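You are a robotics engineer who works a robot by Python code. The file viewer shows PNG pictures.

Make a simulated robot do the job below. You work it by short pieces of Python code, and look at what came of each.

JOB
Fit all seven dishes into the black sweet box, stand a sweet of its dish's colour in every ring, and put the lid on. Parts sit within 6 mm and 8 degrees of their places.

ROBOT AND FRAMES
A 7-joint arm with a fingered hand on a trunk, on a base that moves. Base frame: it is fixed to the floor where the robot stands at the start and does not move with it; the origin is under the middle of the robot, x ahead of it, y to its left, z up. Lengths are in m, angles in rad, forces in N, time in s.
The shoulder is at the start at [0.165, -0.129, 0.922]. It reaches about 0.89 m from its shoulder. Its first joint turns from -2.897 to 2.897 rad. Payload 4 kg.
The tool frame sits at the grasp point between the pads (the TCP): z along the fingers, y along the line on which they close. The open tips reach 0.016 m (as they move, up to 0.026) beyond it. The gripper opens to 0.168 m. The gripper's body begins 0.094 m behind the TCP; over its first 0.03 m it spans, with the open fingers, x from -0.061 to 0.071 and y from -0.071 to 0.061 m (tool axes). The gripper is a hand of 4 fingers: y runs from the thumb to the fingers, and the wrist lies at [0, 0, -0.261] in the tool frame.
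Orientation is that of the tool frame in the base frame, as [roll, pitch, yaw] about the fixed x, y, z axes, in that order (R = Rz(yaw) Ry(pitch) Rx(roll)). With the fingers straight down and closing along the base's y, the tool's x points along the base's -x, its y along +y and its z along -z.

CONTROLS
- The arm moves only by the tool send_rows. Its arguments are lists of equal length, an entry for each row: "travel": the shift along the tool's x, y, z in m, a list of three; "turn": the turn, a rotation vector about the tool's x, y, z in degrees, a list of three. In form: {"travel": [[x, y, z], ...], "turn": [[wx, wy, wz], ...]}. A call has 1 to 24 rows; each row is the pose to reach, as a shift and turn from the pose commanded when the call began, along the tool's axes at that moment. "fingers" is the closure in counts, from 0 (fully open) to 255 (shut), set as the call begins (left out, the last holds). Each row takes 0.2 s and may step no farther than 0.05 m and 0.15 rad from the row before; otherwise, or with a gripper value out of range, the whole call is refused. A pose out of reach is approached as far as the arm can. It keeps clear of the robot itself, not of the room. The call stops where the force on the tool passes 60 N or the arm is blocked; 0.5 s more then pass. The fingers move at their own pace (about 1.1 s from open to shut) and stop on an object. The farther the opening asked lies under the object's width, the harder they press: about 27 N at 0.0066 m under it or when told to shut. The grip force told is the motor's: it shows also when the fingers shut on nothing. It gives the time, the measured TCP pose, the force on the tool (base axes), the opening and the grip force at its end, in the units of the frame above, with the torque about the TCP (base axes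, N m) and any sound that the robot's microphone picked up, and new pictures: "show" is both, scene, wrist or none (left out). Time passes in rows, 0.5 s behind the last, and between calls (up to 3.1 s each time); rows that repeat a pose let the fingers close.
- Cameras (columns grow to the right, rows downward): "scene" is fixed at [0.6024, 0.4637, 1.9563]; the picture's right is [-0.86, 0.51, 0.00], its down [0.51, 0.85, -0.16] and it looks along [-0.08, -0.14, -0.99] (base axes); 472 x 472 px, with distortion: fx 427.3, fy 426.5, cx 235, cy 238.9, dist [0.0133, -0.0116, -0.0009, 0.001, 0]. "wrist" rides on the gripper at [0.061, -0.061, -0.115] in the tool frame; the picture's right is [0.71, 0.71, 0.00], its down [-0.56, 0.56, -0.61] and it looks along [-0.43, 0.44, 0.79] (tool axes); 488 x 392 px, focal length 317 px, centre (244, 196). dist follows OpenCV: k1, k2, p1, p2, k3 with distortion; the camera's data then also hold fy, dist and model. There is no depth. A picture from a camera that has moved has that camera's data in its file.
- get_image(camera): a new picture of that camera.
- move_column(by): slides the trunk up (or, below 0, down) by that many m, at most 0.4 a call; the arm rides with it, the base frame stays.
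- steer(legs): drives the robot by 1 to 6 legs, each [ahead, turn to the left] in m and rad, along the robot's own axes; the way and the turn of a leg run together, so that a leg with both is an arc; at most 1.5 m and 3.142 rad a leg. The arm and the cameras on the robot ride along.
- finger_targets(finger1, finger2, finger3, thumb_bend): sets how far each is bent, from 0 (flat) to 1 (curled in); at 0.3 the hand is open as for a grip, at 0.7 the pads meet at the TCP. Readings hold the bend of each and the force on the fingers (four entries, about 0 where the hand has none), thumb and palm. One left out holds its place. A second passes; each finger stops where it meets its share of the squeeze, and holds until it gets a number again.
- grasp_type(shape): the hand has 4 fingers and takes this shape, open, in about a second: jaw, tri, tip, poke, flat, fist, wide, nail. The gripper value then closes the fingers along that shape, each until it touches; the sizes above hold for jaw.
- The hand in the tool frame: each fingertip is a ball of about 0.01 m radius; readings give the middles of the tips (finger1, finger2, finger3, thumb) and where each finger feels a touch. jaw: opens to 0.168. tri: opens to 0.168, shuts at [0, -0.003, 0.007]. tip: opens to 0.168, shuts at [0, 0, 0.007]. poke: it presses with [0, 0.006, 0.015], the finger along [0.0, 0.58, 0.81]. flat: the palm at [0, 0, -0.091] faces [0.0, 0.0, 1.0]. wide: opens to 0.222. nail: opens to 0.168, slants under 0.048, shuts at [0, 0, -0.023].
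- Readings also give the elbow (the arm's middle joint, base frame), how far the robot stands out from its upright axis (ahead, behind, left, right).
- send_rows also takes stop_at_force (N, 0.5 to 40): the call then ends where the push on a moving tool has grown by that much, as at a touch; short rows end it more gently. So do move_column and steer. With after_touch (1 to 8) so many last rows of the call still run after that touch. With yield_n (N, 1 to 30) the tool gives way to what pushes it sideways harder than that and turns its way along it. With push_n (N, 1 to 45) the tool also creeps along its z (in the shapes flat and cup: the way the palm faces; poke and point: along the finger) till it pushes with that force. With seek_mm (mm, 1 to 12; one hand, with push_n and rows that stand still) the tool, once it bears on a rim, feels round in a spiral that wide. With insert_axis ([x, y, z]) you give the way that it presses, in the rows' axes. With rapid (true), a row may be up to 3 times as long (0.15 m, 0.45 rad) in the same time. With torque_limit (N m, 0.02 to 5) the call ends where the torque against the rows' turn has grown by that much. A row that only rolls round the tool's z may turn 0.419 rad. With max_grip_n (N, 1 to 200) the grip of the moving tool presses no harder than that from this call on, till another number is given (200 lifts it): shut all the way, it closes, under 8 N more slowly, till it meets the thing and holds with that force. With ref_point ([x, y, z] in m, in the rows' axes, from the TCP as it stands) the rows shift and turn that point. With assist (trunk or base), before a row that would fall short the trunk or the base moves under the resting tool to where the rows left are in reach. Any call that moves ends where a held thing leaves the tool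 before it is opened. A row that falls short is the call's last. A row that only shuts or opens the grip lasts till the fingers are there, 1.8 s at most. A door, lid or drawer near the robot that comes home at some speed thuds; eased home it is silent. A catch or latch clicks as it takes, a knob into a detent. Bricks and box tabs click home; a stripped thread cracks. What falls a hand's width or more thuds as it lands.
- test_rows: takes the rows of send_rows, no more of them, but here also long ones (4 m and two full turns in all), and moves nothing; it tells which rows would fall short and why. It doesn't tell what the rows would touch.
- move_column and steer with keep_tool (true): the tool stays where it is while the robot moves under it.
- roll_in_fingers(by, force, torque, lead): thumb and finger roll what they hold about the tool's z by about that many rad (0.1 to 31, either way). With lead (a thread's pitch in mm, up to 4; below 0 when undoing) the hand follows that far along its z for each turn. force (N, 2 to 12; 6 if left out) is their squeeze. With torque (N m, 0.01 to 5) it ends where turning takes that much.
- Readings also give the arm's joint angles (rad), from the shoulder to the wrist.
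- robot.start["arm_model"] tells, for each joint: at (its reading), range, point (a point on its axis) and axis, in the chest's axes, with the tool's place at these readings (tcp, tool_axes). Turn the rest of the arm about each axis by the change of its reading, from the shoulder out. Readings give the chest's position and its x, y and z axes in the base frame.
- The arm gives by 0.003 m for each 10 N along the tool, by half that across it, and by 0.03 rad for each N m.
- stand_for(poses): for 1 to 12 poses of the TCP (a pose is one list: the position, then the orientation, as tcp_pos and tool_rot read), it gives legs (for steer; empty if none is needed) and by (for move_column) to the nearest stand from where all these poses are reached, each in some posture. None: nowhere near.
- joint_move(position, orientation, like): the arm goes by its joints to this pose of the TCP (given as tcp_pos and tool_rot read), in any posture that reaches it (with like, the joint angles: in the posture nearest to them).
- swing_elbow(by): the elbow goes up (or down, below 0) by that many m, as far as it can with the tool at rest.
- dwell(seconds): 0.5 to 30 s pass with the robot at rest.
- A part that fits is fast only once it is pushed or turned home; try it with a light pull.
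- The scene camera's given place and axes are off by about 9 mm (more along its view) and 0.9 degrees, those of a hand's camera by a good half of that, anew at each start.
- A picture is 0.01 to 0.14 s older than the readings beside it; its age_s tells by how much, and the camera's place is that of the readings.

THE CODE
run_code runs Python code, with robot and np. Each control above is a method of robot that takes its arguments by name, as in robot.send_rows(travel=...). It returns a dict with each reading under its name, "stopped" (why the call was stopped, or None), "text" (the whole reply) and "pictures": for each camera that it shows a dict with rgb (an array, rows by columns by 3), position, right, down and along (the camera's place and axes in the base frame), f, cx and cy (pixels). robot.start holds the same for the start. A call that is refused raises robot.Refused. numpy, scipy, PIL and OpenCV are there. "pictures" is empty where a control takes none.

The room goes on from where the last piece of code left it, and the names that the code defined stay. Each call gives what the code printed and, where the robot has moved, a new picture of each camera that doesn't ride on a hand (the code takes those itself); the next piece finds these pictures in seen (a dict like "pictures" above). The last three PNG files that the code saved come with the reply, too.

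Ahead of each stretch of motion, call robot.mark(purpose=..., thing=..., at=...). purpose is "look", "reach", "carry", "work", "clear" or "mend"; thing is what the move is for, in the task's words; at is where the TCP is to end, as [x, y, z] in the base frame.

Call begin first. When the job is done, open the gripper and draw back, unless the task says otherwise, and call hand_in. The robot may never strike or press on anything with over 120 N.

Request:
begin()

```text
The code runs in /workdir/runs/start0.
clock: 0.0
tcp_pos: [0.415, -0.0437, 1.0418]
tool_rot: [-3.14, 0.001, -3.141]
force: [-0.2, 0.2, -0.2]
moment: [-0.04, -0.01, -0.06]
gripper_width: 0.1682
gripper_force: 0.1
shape: jaw
bend: [0.3, 0.3, 0.3, 0.3]
finger forces: [0.0, 0.0, 0.0, 0.0, 0.1, 0.0]
fingertips: [[0.0931, -0.0006, 0.0073], [0.0004, 0.0936, 0.007], [-0.0932, 0.0, 0.0075], [-0.0002, -0.0924, 0.0068]]
joint angles: [0.887, -1.023, -0.166, 1.737, -0.731, 1.569, -0.703]
elbow: [0.1582, -0.1296, 1.2687]
trunk travel left (down, up): [-0.486, 0.104]
robot x, y, heading: [-0.0022, -0.0013, -0.002]
stands out: [0.52, 0.255, 0.267, 0.267]
chest position: [-0.0004, -0.0005, 1.0025]
chest axes: [[1.0, 0.0, 0.0], [0.0, 1.0, 0.0], [0.0, 0.0, 1.0]]
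at 0 s; pictures: scene
```

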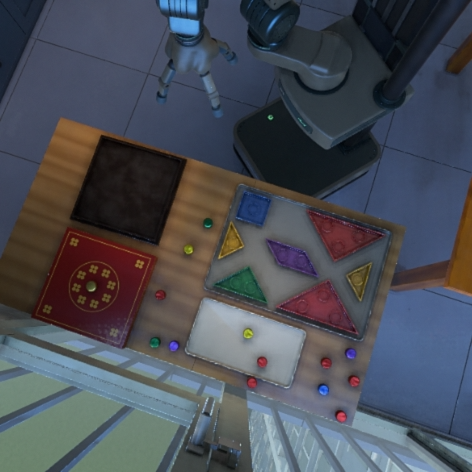

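```python
import numpy as np, cv2, json
from PIL import Image
print({k:(v if k not in('pictures',) else None) for k,v in robot.start.items() if k!='text'})
p=robot.start['pictures']['scene']
print({k:v for k,v in p.items() if k!='rgb'})
im=p['rgb']; print(im.shape)
Image.fromarray(im).resize((1416,1416),Image.LANCZOS).save('s0.png')
w=robot.get_image(camera='wrist')
print(w.keys())
pw=w['pictures']['wrist']
print({k:v for k,v in pw.items() if k!='rgb'})
Image.fromarray(pw['rgb']).resize((976,784),Image.LANCZOS).save('w0.png')
```

```text
{'stopped': None, 'clock': 0.0, 'tcp_pos': [0.415, -0.0437, 1.0418], 'tool_rot': [-3.14, 0.001, -3.141], 'force': [-0.2, 0.2, -0.2], 'moment': [-0.04, -0.01, -0.06], 'gripper_width': 0.1682, 'gripper_force': 0.1, 'shape': 'jaw', 'bend': [0.3, 0.3, 0.3, 0.3], 'finger forces': [0.0, 0.0, 0.0, 0.0, 0.1, 0.0], 'fingertips': [[0.0931, -0.0006, 0.0073], [0.0004, 0.0936, 0.007], [-0.0932, 0.0, 0.0075], [-0.0002, -0.0924, 0.0068]], 'joint angles': [0.887, -1.023, -0.166, 1.737, -0.731, 1.569, -0.703], 'elbow': [0.1582, -0.1296, 1.2687], 'trunk travel left (down, up)': [-0.486, 0.104], 'robot x, y, heading': [-0.0022, -0.0013, -0.002], 'stands out': [0.52, 0.255, 0.267, 0.267], 'chest position': [-0.0004, -0.0005, 1.0025], 'chest axes': [[1.0, 0.0, 0.0], [0.0, 1.0, 0.0], [0.0, 0.0, 1.0]], 'pictures': None, 'arm_model': {'at': [0.88733, -1.02224, -0.16493, 1.73695, -0.73182, 1.56975, -0.70407], 'range': [[-2.86234, 2.86234], [-2.35619, 2.35619], [-1.46608, 2.05949], [0.03491, 2.56563], [-1.46608, 1.46608], [-2.00713, 2.00713], [-3.00197, 3.00197]], 'point': [[0.06, 0.0, -0.1597], [0.1648, -0.1287, -0.0797], [0.1648, -0.1287, 0.0001], [0.1573, -0.1297, 0.2647], [0.3669, -0.1012, 0.3004], [0.4154, -0.0442, 0.3003], [0.4154, -0.0441, 0.2303]], 'axis':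 [[0.0, 0.0, -1.0], [0.0, 0.0, -1.0], [-0.1346, 0.9909, 0.0], [-0.1346, 0.9909, 0.0], [-0.0012, -0.0002, -1.0], [-0.7623, 0.6473, 0.0008], [-0.0005, 0.0007, -1.0]], 'slides': [False, False, False, False, False, False, False], 'tcp': [0.4153, -0.044, 0.0395], 'tool_axes': [[-1.0, 0.0, 0.0005], [0.0, 1.0, 0.0007], [-0.0005, 0.0007, -1.0]]}}
{'position': array([0.6024, 0.4637, 1.9563]), 'right': array([-0.8587,  0.5125,  0.    ]), 'down': array([ 0.5055,  0.8471, -0.1641]), 'along': array([-0.0841, -0.1409, -0.9864]), 'f': 427.3, 'cx': 235.0, 'cy': 238.9, 'fy': 426.5, 'dist': array([ 0.0133, -0.0116, -0.0009,  0.001 ,  0.    ]), 'model': 'radial', 'age_s': 0.064}
(472, 472, 3)
dict_keys(['stopped', 'text', 'taken', 'pictures'])
{'position': array([ 0.3571, -0.1055,  1.1584]), 'right': array([-0.7074,  0.7068,  0.0013]), 'down': array([0.558 , 0.5573, 0.6147]), 'along': array([ 0.4338,  0.4356, -0.7887]), 'f': 316.8, 'cx': 244.0, 'cy': 196.0, 'age_s': 0.027}
at 0 s; pictures: s0.png, w0.png
```

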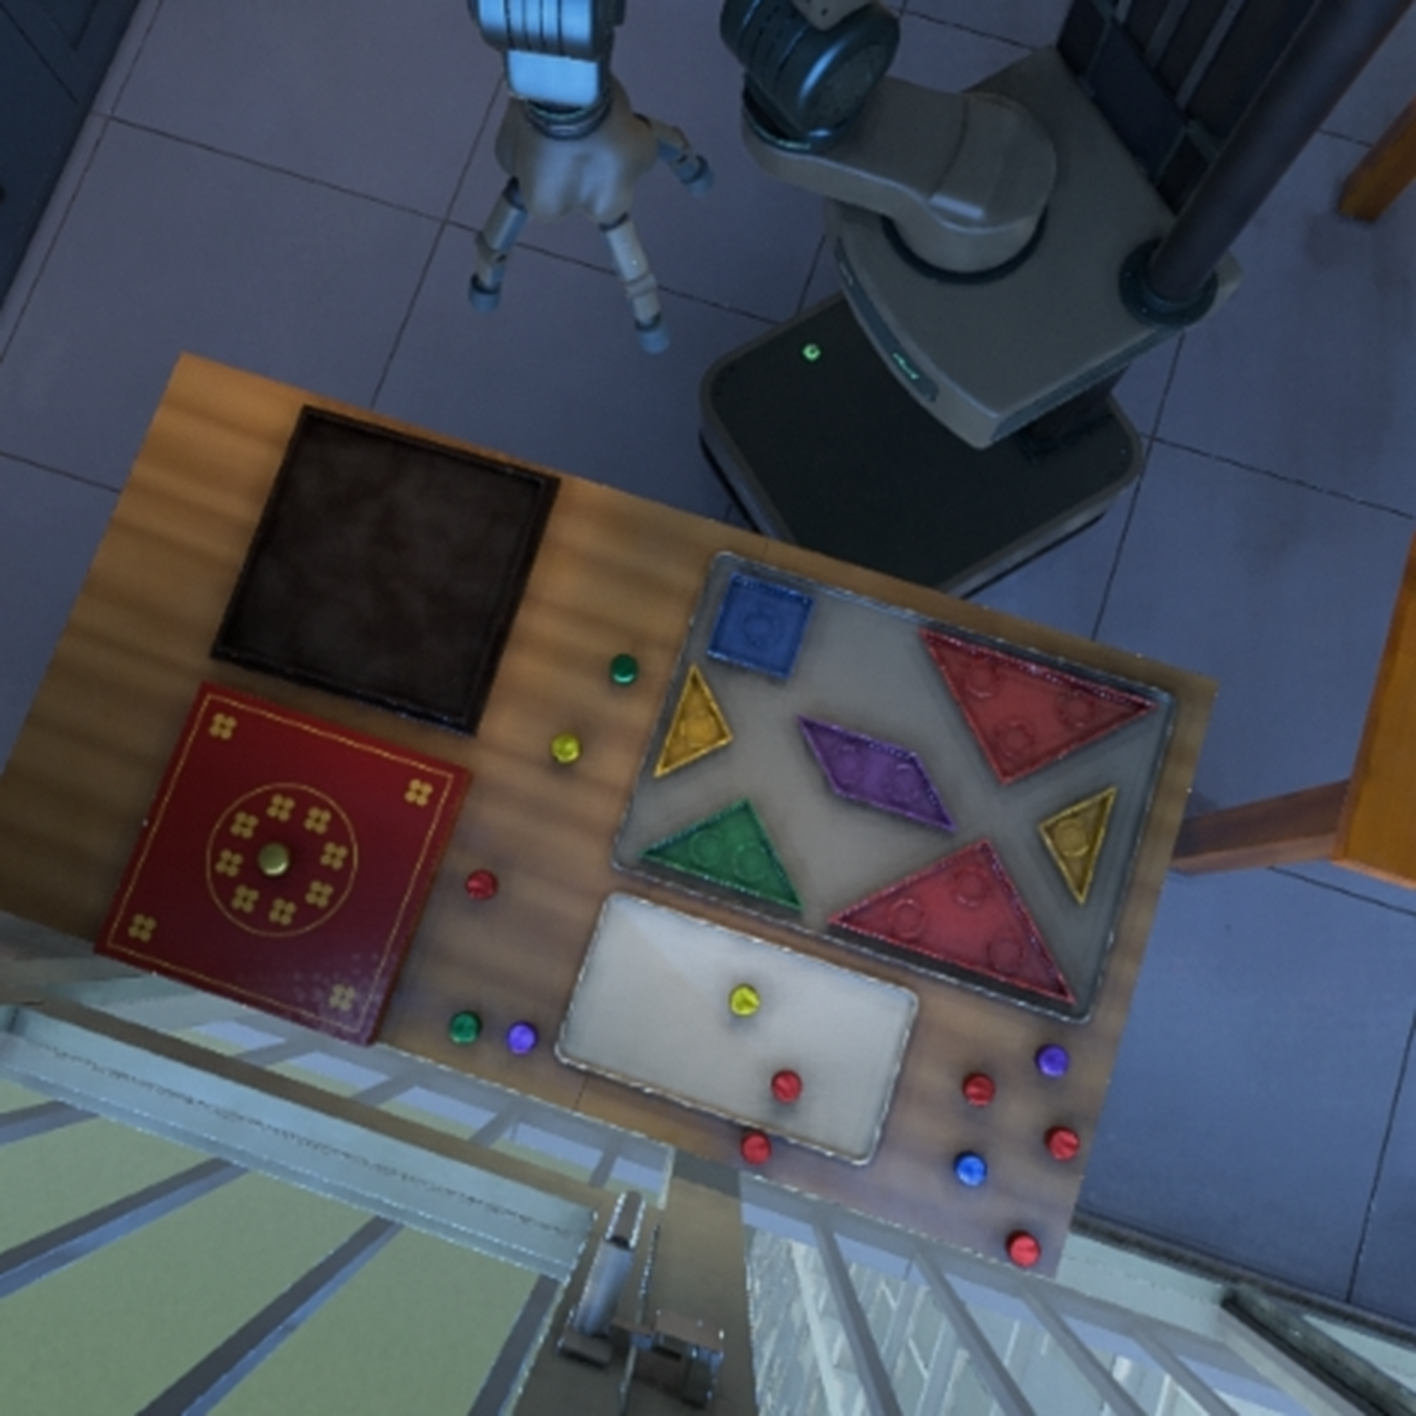

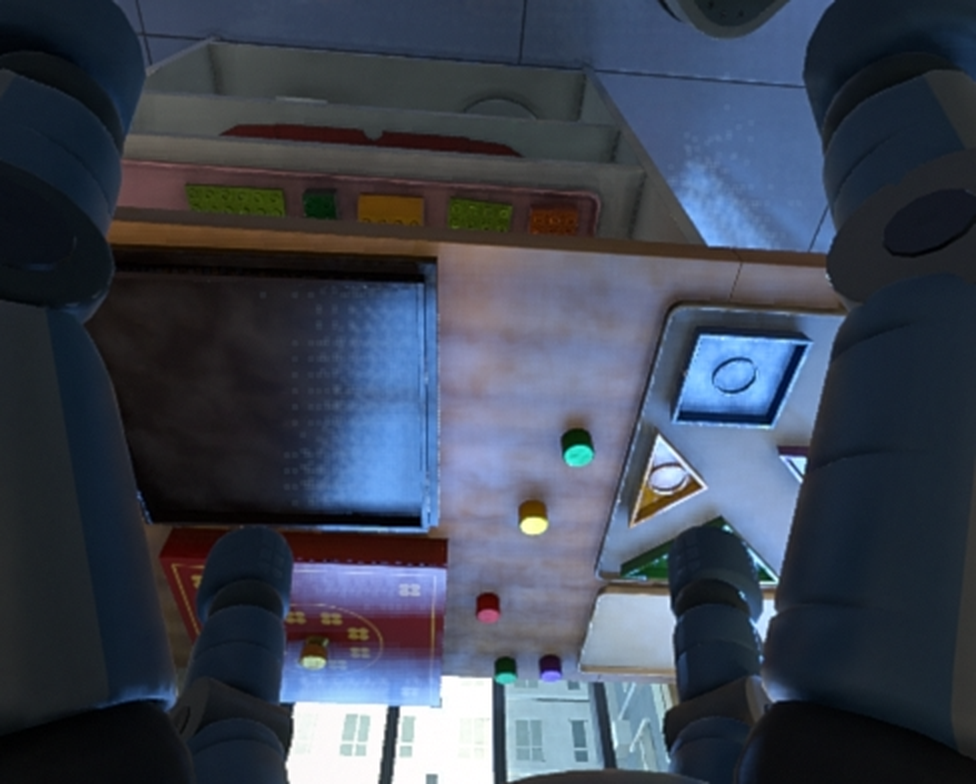

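```python
def grab(cam,n=8):
    ps=[robot.get_image(camera=cam)['pictures'][cam] for i in range(n)]
    p=dict(ps[-1]); p['rgb']=np.mean([q['rgb'].astype(float) for q in ps],0); return p
S0=grab('scene',12); W0=grab('wrist',12)
print(np.std(S0['rgb']-im))
def crop(p,x0,y0,x1,y1,s,name,gamma=0.75):
    a=p['rgb'][y0:y1,x0:x1].astype(float)
    a=(255*(a/255)**gamma).clip(0,255).astype(np.uint8)
    Image.fromarray(a).resize(((x1-x0)*s,(y1-y0)*s),Image.BICUBIC).save(name)
crop(S0,195,175,400,350,7,'a.png')
crop(S0,20,125,200,360,6,'b.png',0.6)
crop(W0,0,0,488,392,3,'c.png',0.6)
```

```text
0.7964046712608347
at 0 s; pictures: a.png, b.png, c.png
```

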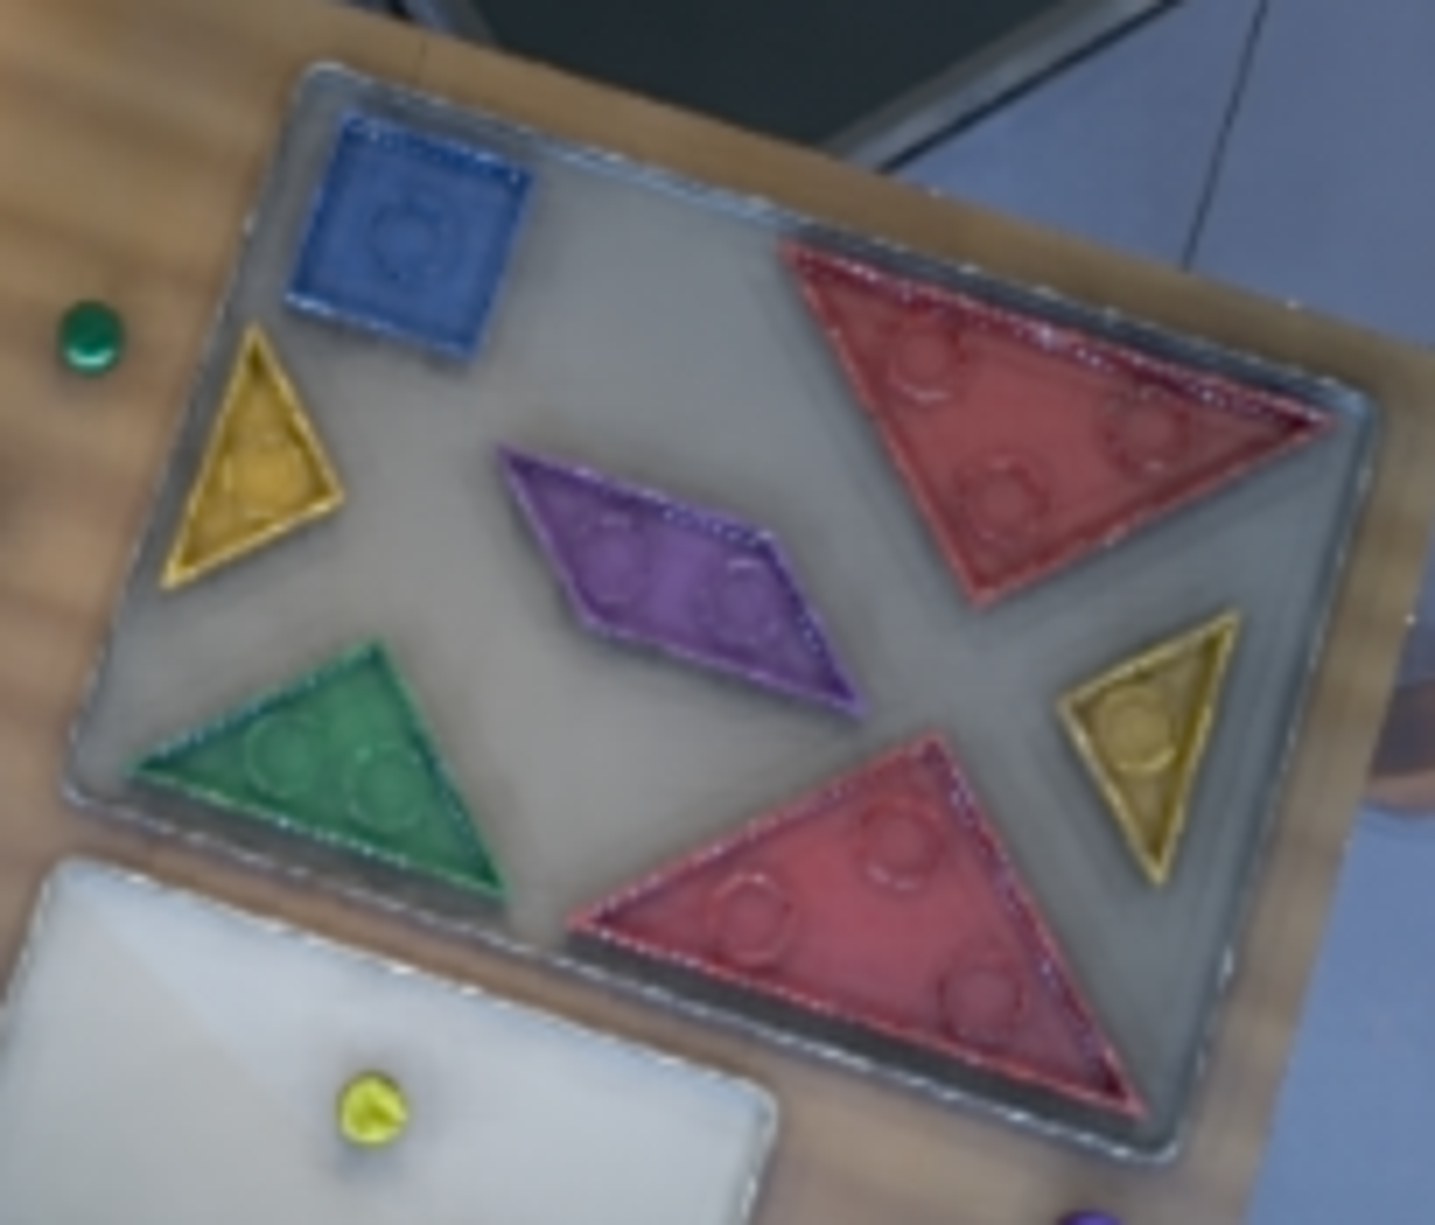

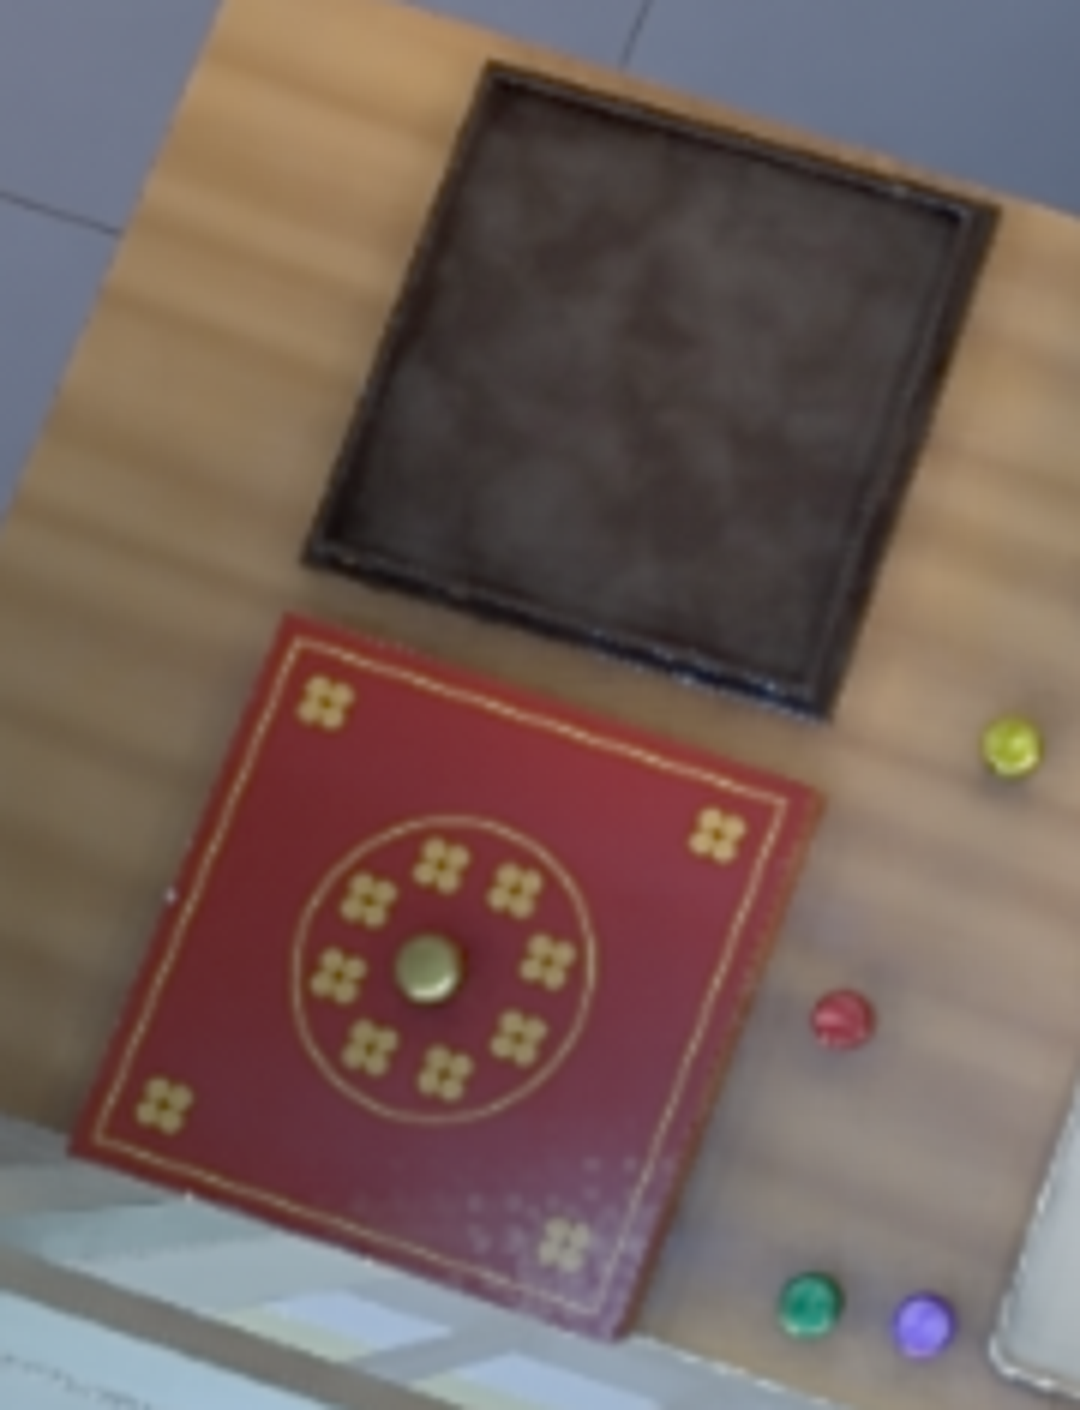

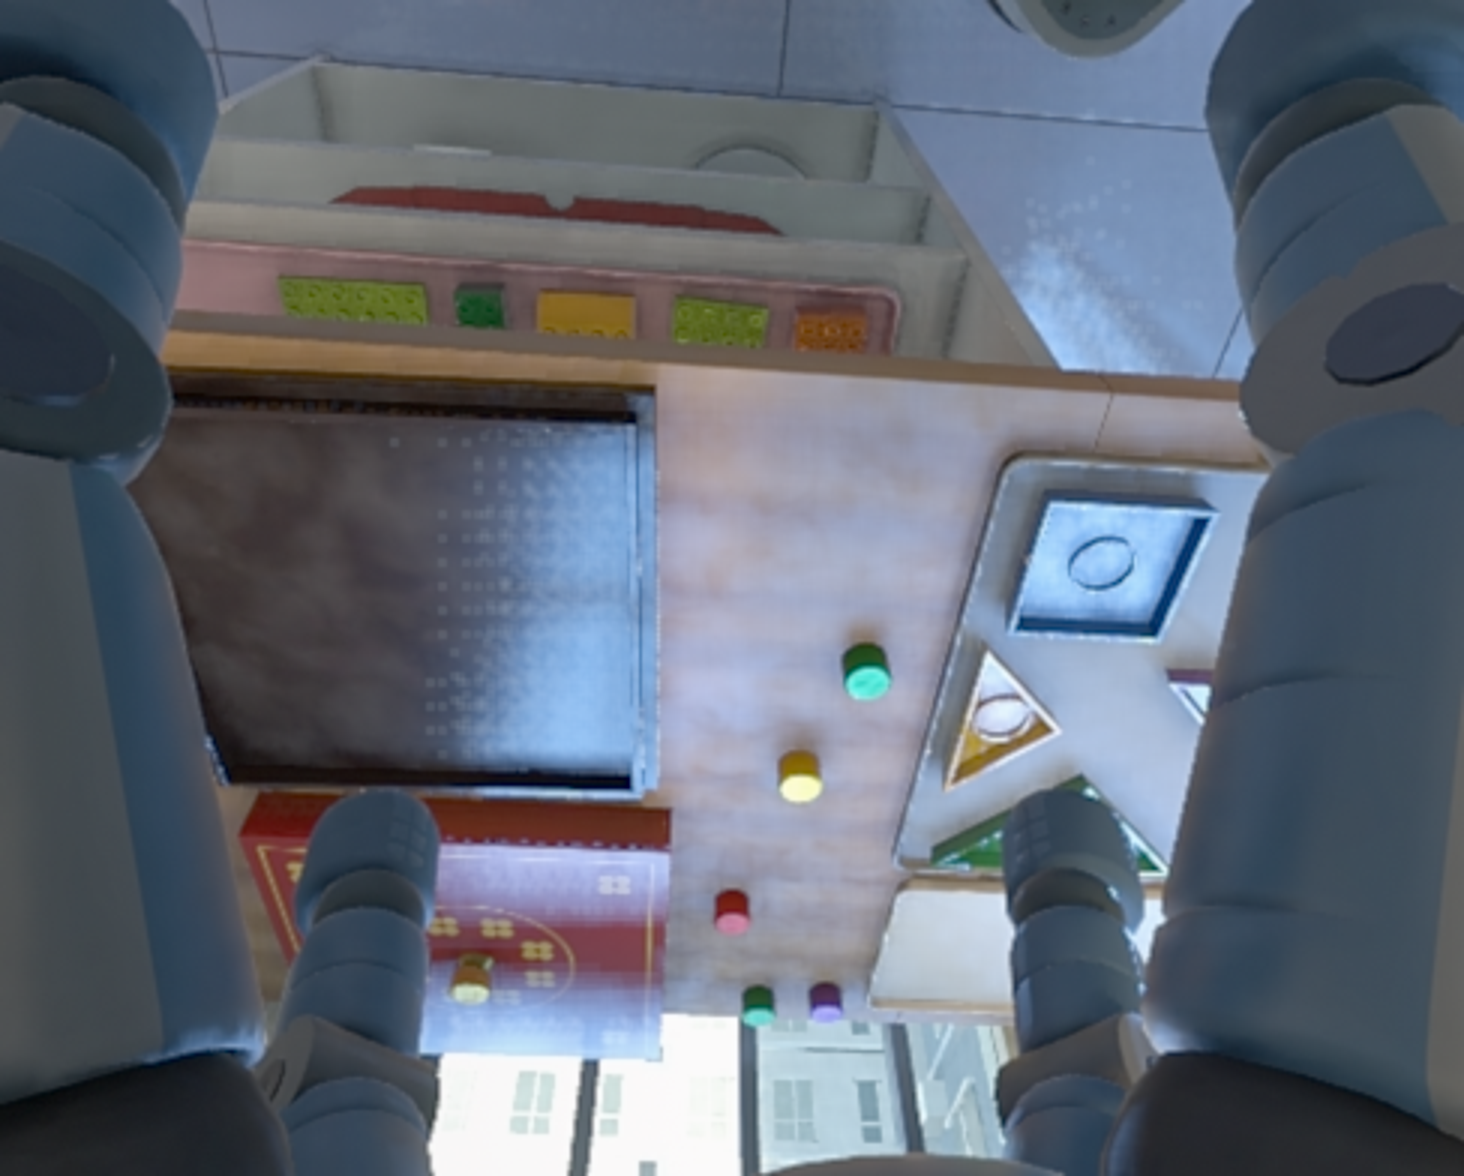

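```python
def rays(p,uv):
    uv=np.atleast_2d(np.array(uv,float))
    f=p['f']; fy=p.get('fy',f)
    if 'dist' in p and p['dist'] is not None:
        K=np.array([[f,0,p['cx']],[0,fy,p['cy']],[0,0,1]])
        n=cv2.undistortPoints(uv.reshape(-1,1,2),K,np.array(p['dist'])).reshape(-1,2)
    else: n=(uv-[p['cx'],p['cy']])/[f,fy]
    d=n[:,:1]*p['right']+n[:,1:]*p['down']+p['along']
    return d/np.linalg.norm(d,axis=1,keepdims=True)
def onz(p,uv,z):
    d=rays(p,uv); t=(z-p['position'][2])/d[:,2]
    return (p['position']+d*t[:,None]).squeeze()
def proj(p,P):
    P=np.atleast_2d(np.array(P,float))-p['position']
    c=np.stack([P@p['right'],P@p['down'],P@p['along']],1)
    f=p['f']; fy=p.get('fy',f)
    K=np.array([[f,0,p['cx']],[0,fy,p['cy']],[0,0,1]])
    dist=np.array(p['dist']) if 'dist' in p else np.zeros(5)
    return cv2.projectPoints(c,np.zeros(3),np.zeros(3),K,dist)[0].reshape(-1,2)
def tri(obs):
    A=np.zeros((3,3));b=np.zeros(3)
    for p,uv in obs:
        d=rays(p,uv)[0];M=np.eye(3)-np.outer(d,d);A+=M;b+=M@p['position']
    X=np.linalg.solve(A,b)
    return X,[np.linalg.norm(np.cross(X-p['position'],rays(p,uv)[0])) for p,uv in obs]
np.set_printoptions(precision=4,suppress=True,linewidth=150)
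A=lambda x,y:(195+x/7,175+y/7)
B=lambda x,y:(20+x/6,125+y/6)
F=lambda x,y:(x/3,y/3)
prs={'g':(F(623.5,668),F(867,680)),'y':(F(566,748),F(801,785)),'r':(F(481,885),F(732,920)),'g2':(F(464,1027),F(759,1013)),'p':(F(521,1038),F(826,1009)),
'knob':(B(428,968),F(470,990)),'bl1':(A(345,115),F(1043,500)),'bl2':(A(535,175),F(1217,511)),'bl3':(A(472,362),F(1160,640)),'bl4':(A(285,302),F(1008,634)),
'y1':(A(255,322),F(988,650)),'y2':(A(343,497),F(1060,732)),'y3':(A(163,590),F(946,791)),'gr':(A(380,640),F(1082,776)),
'boxfoot':(B(1000,208),F(657,388)),'boxfoot2':(B(830,720),F(657,790)),'lid':(B(812,790),F(669,850)),'lid2':(B(615,1342),F(661,1060)),'seam':(A(425,45),F(1112,395))}
for k,(a,b) in prs.items():
    X,e=tri([(S0,a),(W0,b)]);print(k,X,np.array(e))
```

```text
g [0.5524 0.2103 0.7737] [0.0102 0.0102]
y [0.6364 0.2482 0.7752] [0.0103 0.0103]
r [0.7655 0.318  0.7766] [0.0101 0.0101]
g2 [0.8399 0.4213 0.777 ] [0.0095 0.0095]
p [0.8012 0.4563 0.7754] [0.0095 0.0095]
knob [0.9052 0.2072 0.8163] [0.0101 0.0101]
bl1 [0.4171 0.1847 0.7655] [0.0108 0.0108]
bl2 [0.3619 0.2485 0.7669] [0.0085 0.0085]
bl3 [0.4246 0.3017 0.7698] [0.0081 0.0081]
bl4 [0.4784 0.2401 0.7706] [0.0102 0.0102]
y1 [0.4927 0.2411 0.7715] [0.0099 0.0099]
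y2 [0.4997 0.3213 0.7739] [0.01 0.01]
y3 [0.5792 0.3162 0.7738] [0.0092 0.0092]
gr [0.5161 0.3772 0.7628] [0.0103 0.0103]
boxfoot [0.5091 0.0129 0.7629] [0.0097 0.0097]
boxfoot2 [0.7032 0.1919 0.7727] [0.0111 0.0111]
lid [0.724  0.2209 0.791 ] [0.01 0.01]
lid2 [0.9171 0.3915 0.7968] [0.0104 0.0104]
seam [0.3666 0.1724 0.7432] [0.008 0.008]
at 0 s; pictures: none, as the robot has not moved
```

```python
D={'blue':[A(345,115),A(535,175),A(472,362),A(285,302)],
'y1':[A(255,322),A(343,497),A(163,590)],
'y2':[A(1241,610),A(1058,705),A(1160,888)],
'green':[A(128,768),A(380,640),A(508,897)],
'purple':[A(497,445),A(772,535),A(866,716),A(590,628)],
'r1':[A(780,240),A(980,610),A(1338,422)],
'r2':[A(565,922),A(940,730),A(1148,1118)],
'boxout':[B(488,60),B(1000,208),B(830,720),B(302,560)],
'boxin':[B(500,85),B(958,215),B(805,680),B(325,540)],
'lid':[B(285,612),B(812,790),B(615,1342),B(68,1153)],
'table':[F(182,352),F(1217,682),F(1057,1278)],
'tray':[A(310,55),A(1385,395),A(1170,1170),A(60,800)]}
for k,v in D.items():
    z={'lid':0.79,'table':0.752,'boxout':0.76,'boxin':0.78}.get(k,0.772)
    P=onz(S0,v,z)[:,:2]
    e=np.roll(P,-1,0)-P
    print(k,P.round(3).tolist(),np.linalg.norm(e,axis=1),np.degrees(np.arctan2(e[:,1],e[:,0])).round(1))
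sw={'g1':F(623.5,668),'y1':F(566,748),'r1':F(481,885),'g2':F(464,1027),'p1':F(521,1038),'y2':F(744,1000),'r2':F(787,1085),'r3':F(756,1148),'r4':F(978,1089),'p2':F(1052,1060),'r5':F(1062,1143),'b':F(970,1169),'r6':F(1023,1248)}
for k,v in sw.items(): print(k,onz(S0,v,0.773))
crop(W0,270,140,420,300,9,'a.png',0.8)
crop(W0,120,110,280,360,6,'b.png',0.6)
crop(S0,130,0,400,210,5,'c.png',0.6)
```

```text
blue [[0.408, 0.19], [0.355, 0.251], [0.417, 0.304], [0.469, 0.244]] [0.0813 0.0821 0.0794 0.082 ] [ 131.    40.4  -49.  -138.2]
y1 [[0.484, 0.245], [0.49, 0.325], [0.571, 0.32]] [0.0799 0.081  0.1151] [  85.4   -3.2 -139.3]
y2 [[0.208, 0.546], [0.291, 0.541], [0.296, 0.621]] [0.0832 0.0805 0.1157] [  -3.8   86.3 -139.7]
green [[0.619, 0.374], [0.507, 0.382], [0.516, 0.494]] [0.1118 0.1126 0.1575] [176.2  85.3 -49.5]
purple [[0.426, 0.338], [0.351, 0.426], [0.358, 0.506], [0.433, 0.42]] [0.1152 0.0804 0.1139 0.0822] [130.7  85.1 -48.7 -94.8]
r1 [[0.284, 0.325], [0.296, 0.493], [0.132, 0.503]] [0.1688 0.1646 0.2338] [ 85.6 176.6 -49.6]
r2 [[0.502, 0.513], [0.336, 0.525], [0.349, 0.692]] [0.167  0.1674 0.2359] [175.9  85.7 -49.3]
boxout [[0.68, -0.177], [0.501, 0.018], [0.696, 0.197], [0.874, 0.0]] [0.2646 0.2641 0.2652 0.2631] [ 132.5   42.5  -47.7 -137.6]
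boxin [[0.68, -0.152], [0.522, 0.018], [0.695, 0.179], [0.856, 0.005]] [0.2321 0.236  0.2367 0.2362] [ 132.8   42.8  -47.2 -138.3]
lid [[0.885, 0.03], [0.716, 0.227], [0.911, 0.398], [1.082, 0.2]] [0.26   0.2587 0.2612 0.2598] [ 130.5   41.3  -49.2 -139. ]
table [[0.759, -0.293], [0.063, 0.513], [0.491, 0.885]] [1.0646 0.5669 1.2079] [130.8  41.  -77.2]
tray [[0.407, 0.161], [0.11, 0.504], [0.352, 0.713], [0.648, 0.371]] [0.4542 0.3204 0.4521 0.3201] [ 130.9   40.8  -49.1 -138.8]
g1 [0.5436 0.2153 0.773 ]
y1 [0.628  0.2537 0.773 ]
r1 [0.7579 0.324  0.773 ]
g2 [0.833 0.427 0.773]
p1 [0.7937 0.4617 0.773 ]
y2 [0.6044 0.5357 0.773 ]
r2 [0.6099 0.6189 0.773 ]
r3 [0.6617 0.6509 0.773 ]
r4 [0.4655 0.7089 0.773 ]
p2 [0.395  0.7215 0.773 ]
r5 [0.4269 0.7857 0.773 ]
b [0.5087 0.7627 0.773 ]
r6 [0.5049 0.8419 0.773 ]
at 0 s; pictures: a.png, b.png, c.png
```

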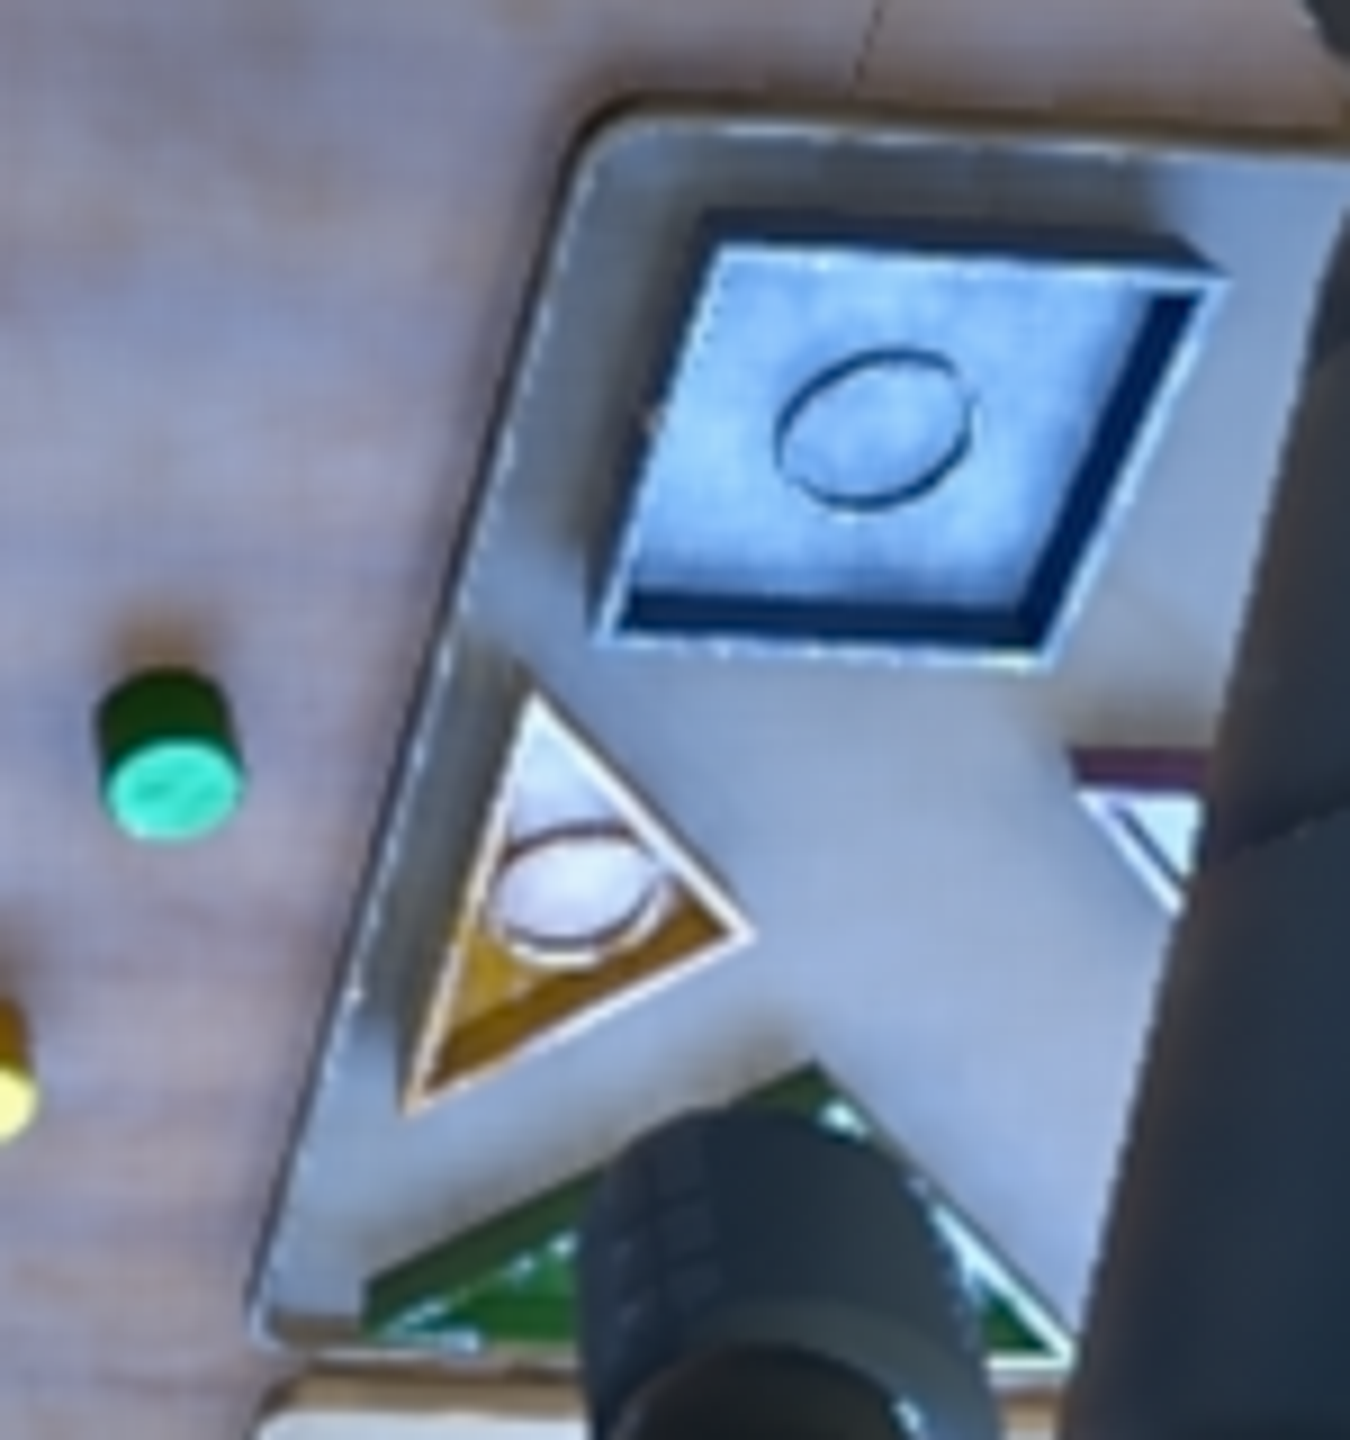

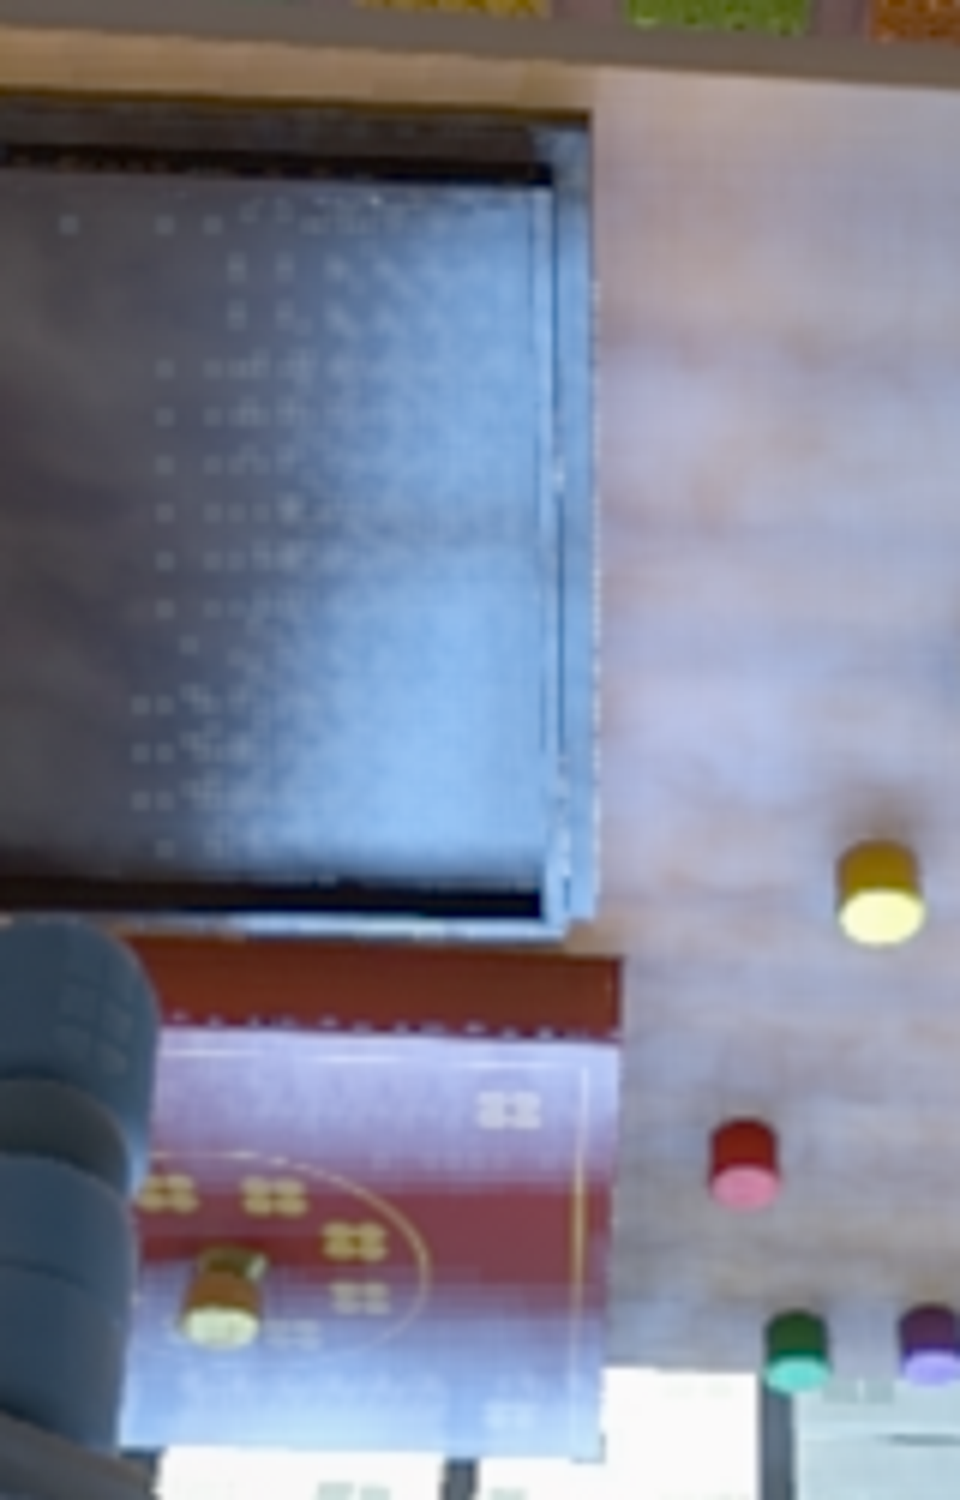

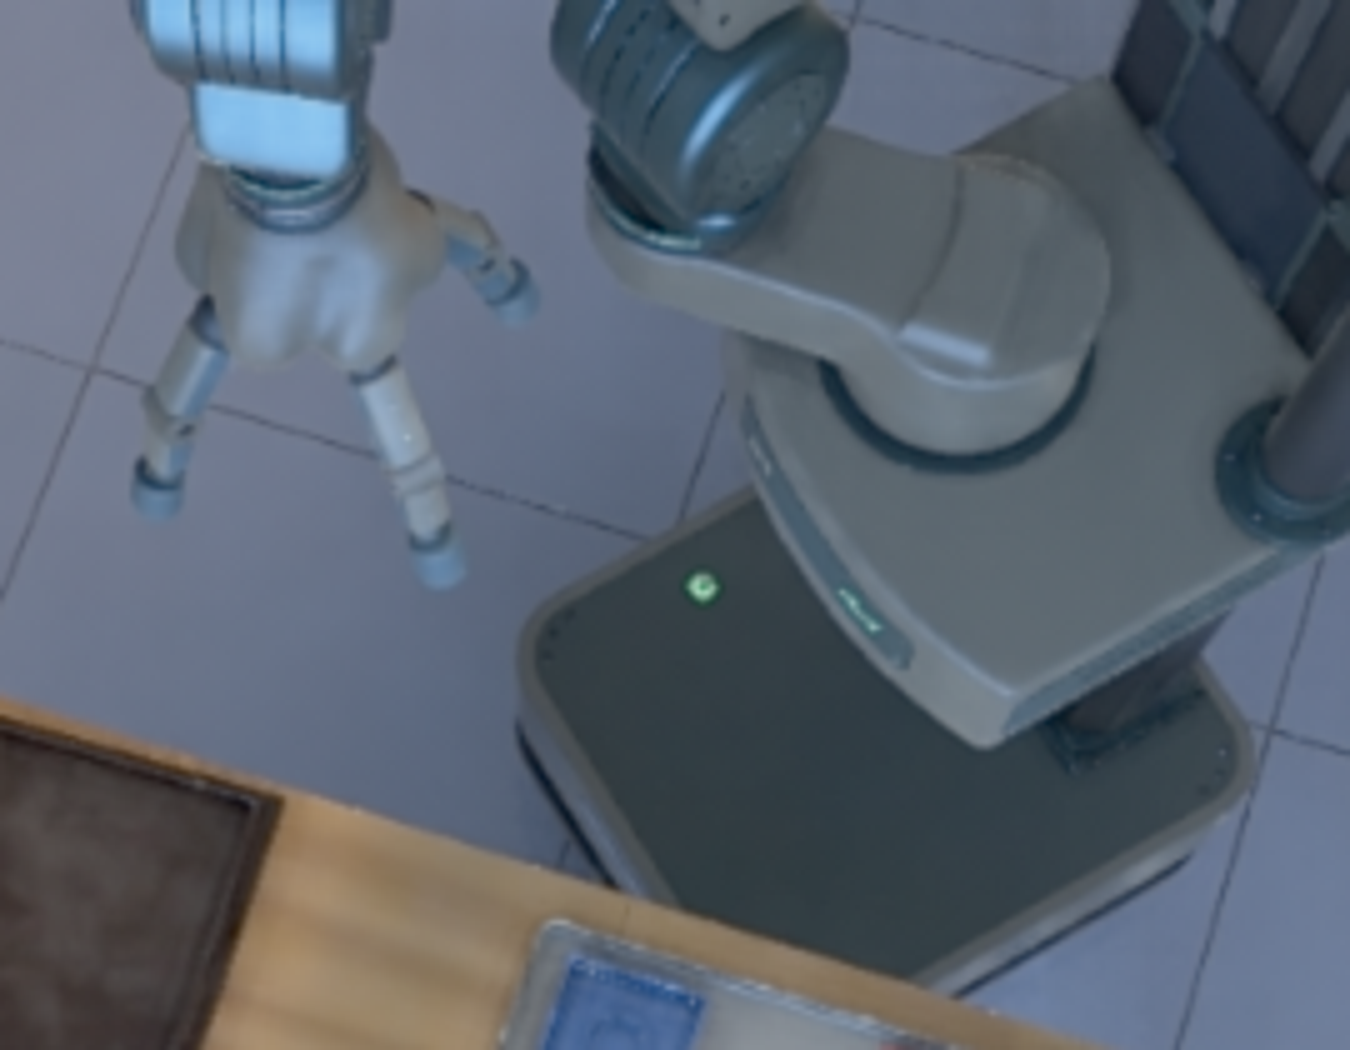

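```python
th=np.radians(41.0); V=np.array([np.cos(th),np.sin(th),0]); U=np.array([-np.sin(th),np.cos(th),0])
uv=lambda P:np.round(np.array([np.array(P)@U,np.array(P)@V]).T,3)
print('shelf foot',uv(onz(W0,[F(878,100),F(320,60)],0.0)))
for z in (0,0.03,0.06,0.1): print(z,uv(onz(W0,[F(878,100),F(320,60)],z)).tolist())
print('shelf side top',[(z,uv(onz(W0,F(1060,368),z)).tolist()) for z in (0.4,0.5,0.6,0.7,0.73)])
print('floor seen',uv(onz(W0,[F(1070,365),F(1235,372),F(1215,130)],0.0)))
print('table edge',uv(onz(W0,[F(170,365),F(660,365),F(1112,392),F(1235,398)],0.752)))
C=lambda x,y:(130+x/5,y/5)
print('chest',onz(S0,[C(1005,690),C(850,560),C(750,390),C(1230,560)],0.843))
print('chest low',[(z,onz(S0,C(988,748),z)) for z in (0.8,0.78,0.76)])
print('base',onz(S0,[C(525,625),C(1250,750),C(680,905),C(960,975)],0.2))
from scipy.spatial.transform import Rotation as Rot
def Rdown(yaw):  # tool y along direction yaw
    y=np.array([np.cos(yaw),np.sin(yaw),0]);z=np.array([0,0,-1.]);return np.stack([np.cross(y,z),y,z],1)
def pose6(p,R): return list(map(float,p))+list(map(float,Rot.from_matrix(R).as_euler('xyz')))
R0=Rdown(np.radians(90))
for name,pts in {'dishes':[(0.688,0.01),(0.77,0.0),(0.68,-0.09),(0.41,0.25),(0.265,0.57),(0.39,0.58),(0.24,0.44)],'all':[(0.688,0.01),(0.77,0.0),(0.68,-0.09),(0.505,0.842),(0.833,0.427),(0.9,0.21)]}.items():
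    print(name,robot.stand_for(poses=[pose6([x,y,0.78],R0) for x,y in pts])['text'])
```

```text
shelf foot [[-0.136  0.408]
 [-0.743  0.412]]
0 [[-0.136, 0.408], [-0.743, 0.412]]
0.03 [[-0.141, 0.403], [-0.732, 0.406]]
0.06 [[-0.145, 0.398], [-0.72, 0.401]]
0.1 [[-0.152, 0.39], [-0.706, 0.394]]
shelf side top [(0.4, [-0.008, 0.532]), (0.5, [-0.048, 0.488]), (0.6, [-0.088, 0.444]), (0.7, [-0.129, 0.401]), (0.73, [-0.141, 0.388])]
floor seen [[0.166 0.702]
 [0.385 0.696]
 [0.247 0.412]]
table edge [[-0.557  0.405]
 [-0.333  0.389]
 [-0.122  0.388]
 [-0.064  0.387]]
chest [[ 0.1374  0.1983  0.843 ]
 [ 0.1698  0.0902  0.843 ]
 [ 0.1638 -0.0248  0.843 ]
 [-0.0104  0.1984  0.843 ]]
chest low [(0.8, array([0.1466, 0.2122, 0.8   ])), (0.78, array([0.1387, 0.2079, 0.78  ])), (0.76, array([0.1308, 0.2035, 0.76  ]))]
base [[ 0.1947 -0.2197  0.2   ]
 [-0.282   0.199   0.2   ]
 [ 0.2109  0.0654  0.2   ]
 [ 0.0397  0.2395  0.2   ]]
dishes legs: [[0.0, 0.785], [0.1061, 0.0], [0.0, -0.262]]
by: 0.1
all legs: None
by: None
at 0 s; pictures: scene
```

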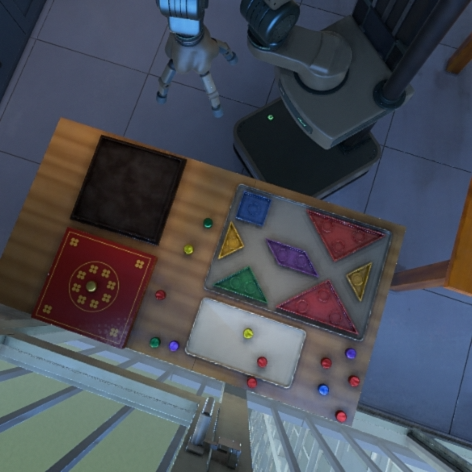

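```python
from scipy.spatial.transform import Slerp
st={'r':robot.start}
def cur():
    r=st['r']; return np.array(r['tcp_pos']),Rot.from_euler('xyz',r['tool_rot']).as_matrix()
def mkpath(wps,blend=0.04,vmax=0.047,wmax=0.14,acc=0.013,vend=0.006,start=None):
    """wps: list of (p,R); rounded corners, eased speed; returns list of (p,R)"""
    p0,R0=start or cur()
    P=[p0]+[np.array(w[0],float) for w in wps]; Rs=[R0]+[w[1] for w in wps]
    rv=[np.zeros(3)]
    for i in range(1,len(Rs)):
        rv.append(Rot.from_matrix(Rs[i]@Rs[i-1].T).as_rotvec())
    k=vmax/wmax
    L=[max(np.linalg.norm(P[i]-P[i-1]),k*np.linalg.norm(rv[i]),1e-6) for i in range(1,len(P))]
    S=np.r_[0,np.cumsum(L)]
    def lin(s):
        i=min(max(np.searchsorted(S,s),1),len(S)-1);t=(s-S[i-1])/L[i-1]
        return P[i-1]+(P[i]-P[i-1])*t,Rot.from_rotvec(rv[i]*t).as_matrix()@Rs[i-1]
    bl=blend if hasattr(blend,'__len__') else [blend]*len(P)
    def at(s):
        p,R=lin(s)
        for i in range(1,len(P)-1):
            b=min(bl[i-1],L[i-1]*0.5,L[i]*0.5)
            if b>0 and abs(s-S[i])<b:
                t=(s-S[i]+b)/(2*b);a,_=lin(S[i]-b);c,_=lin(S[i]+b)
                p=(1-t)**2*a+2*t*(1-t)*P[i]+t*t*c
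        return p,R
    T=S[-1]
    for n in range(1,200):
        v=np.array([min(vmax,acc*(i+1),vend+acc*(n-1-i)) for i in range(n)])
        if v.sum()>=T: break
    s=np.cumsum(v)*T/v.sum()
    return [at(x) for x in s]
def torows(path,start=None):
    p0,R0=start or cur()
    return dict(travel=[(R0.T@(p-p0)).tolist() for p,R in path],turn=[np.degrees(Rot.from_matrix(R0.T@R).as_rotvec()).tolist() for p,R in path])
def brief(r):
    R=Rot.from_euler('xyz',r['tool_rot']).as_matrix()
    print('t',r['clock'],'stop',r['stopped'],'tcp',r['tcp_pos'],'yaw %.2f'%np.degrees(np.arctan2(R[1,1],R[0,1])),'z',R[:,2].round(4),'F',r['force'],'w',r['gripper_width'],'g',r['gripper_force'],'ff',r['finger forces'],'chest z',r['chest position'][2])
    for k in r:
        if k not in robot.start and k not in('taken',): print('  ',k,r[k])
def send(path,**kw):
    r=robot.send_rows(**torows(path),**kw); st['r']=r; brief(r); return r
def test(path):
    print(robot.test_rows(**torows(path))['text'])
Ry=lambda d:Rdown(np.radians(d))
for nm,p,y in [('r2',(0.39,0.57,0.775),86),('r2up',(0.39,0.57,0.9),86),('L2',(0.745,0.062,0.775),86),('L2up',(0.745,0.062,0.86),86),('r1',(0.24,0.44,0.775),86),('r1b',(0.24,0.44,0.775),-4),('L1',(0.74,-0.045,0.775),176),('L1b',(0.74,-0.045,0.775),86),('y2',(0.265,0.57,0.775),41)]:
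    print(nm,end=': ');test([(np.array(p),Ry(y))])
```

```text
r2: every row is in reach
fingertips at the last pose, as now bent (base frame): [[0.297, 0.577, 0.769], [0.397, 0.663, 0.77], [0.483, 0.564, 0.769], [0.384, 0.478, 0.769]]
r2up: every row is in reach
fingertips at the last pose, as now bent (base frame): [[0.298, 0.577, 0.894], [0.397, 0.663, 0.895], [0.483, 0.563, 0.894], [0.384, 0.477, 0.894]]
L2: every row is in reach
fingertips at the last pose, as now bent (base frame): [[0.652, 0.069, 0.768], [0.751, 0.155, 0.768], [0.838, 0.056, 0.767], [0.738, -0.031, 0.767]]
L2up: every row is in reach
fingertips at the last pose, as now bent (base frame): [[0.652, 0.068, 0.853], [0.752, 0.155, 0.853], [0.838, 0.055, 0.852], [0.739, -0.031, 0.852]]
r1: every row is in reach
fingertips at the last pose, as now bent (base frame): [[0.147, 0.447, 0.769], [0.247, 0.533, 0.769], [0.333, 0.434, 0.769], [0.234, 0.348, 0.769]]
r1b: every row is in reach
fingertips at the last pose, as now bent (base frame): [[0.247, 0.533, 0.769], [0.333, 0.434, 0.769], [0.234, 0.348, 0.769], [0.147, 0.447, 0.769]]
L1: every row is in reach
fingertips at the last pose, as now bent (base frame): [[0.733, -0.138, 0.767], [0.647, -0.038, 0.768], [0.746, 0.048, 0.768], [0.833, -0.051, 0.767]]
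L1b: every row is in reach
fingertips at the last pose, as now bent (base frame): [[0.647, -0.038, 0.768], [0.746, 0.048, 0.768], [0.833, -0.051, 0.767], [0.733, -0.138, 0.767]]
y2: every row is in reach
fingertips at the last pose, as now bent (base frame): [[0.204, 0.641, 0.77], [0.335, 0.631, 0.77], [0.326, 0.5, 0.769], [0.195, 0.509, 0.769]]
at 0 s; pictures: scene
```

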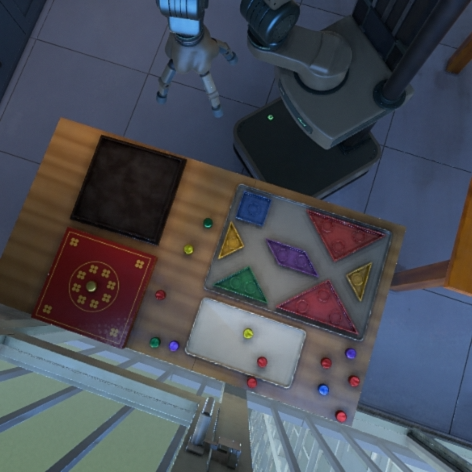

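```python
views=[]
def snap(name,n=6,scene=False):
    w=grab('wrist',n); r=st['r']; p,R=cur()
    w['tp']=p; w['tR']=R; w['name']=name; w['tips']=np.array(r['fingertips'])
    if scene: w['scene']=grab('scene',6)
    views.append(w); return w
W0['tp'],W0['tR']=cur(); W0['name']='W0'; W0['tips']=np.array(robot.start['fingertips']); W0['scene']=S0; views.append(W0)
robot.mark(purpose='reach',thing='red dish',at=[0.395,0.57,0.775])
send(mkpath([((0.405,0.25,0.95),Ry(86))]))
W1=snap('W1',scene=True)
crop(W1,0,0,488,392,3,'a.png',0.7)
```

```text
t 2.4 stop None tcp [0.4047, 0.2508, 0.9512] yaw 86.30 z [-0.0048  0.0039 -1.    ] F [-1.2, 0.0, -0.2] w 0.1682 g 0.1 ff [0.1, 0.0, 0.0, 0.1, 0.0, 0.1] chest z 1.0021
   joints allow a turn about the tool's z of [4.189, -2.443]
at 2 s; pictures: scene, a.png
```

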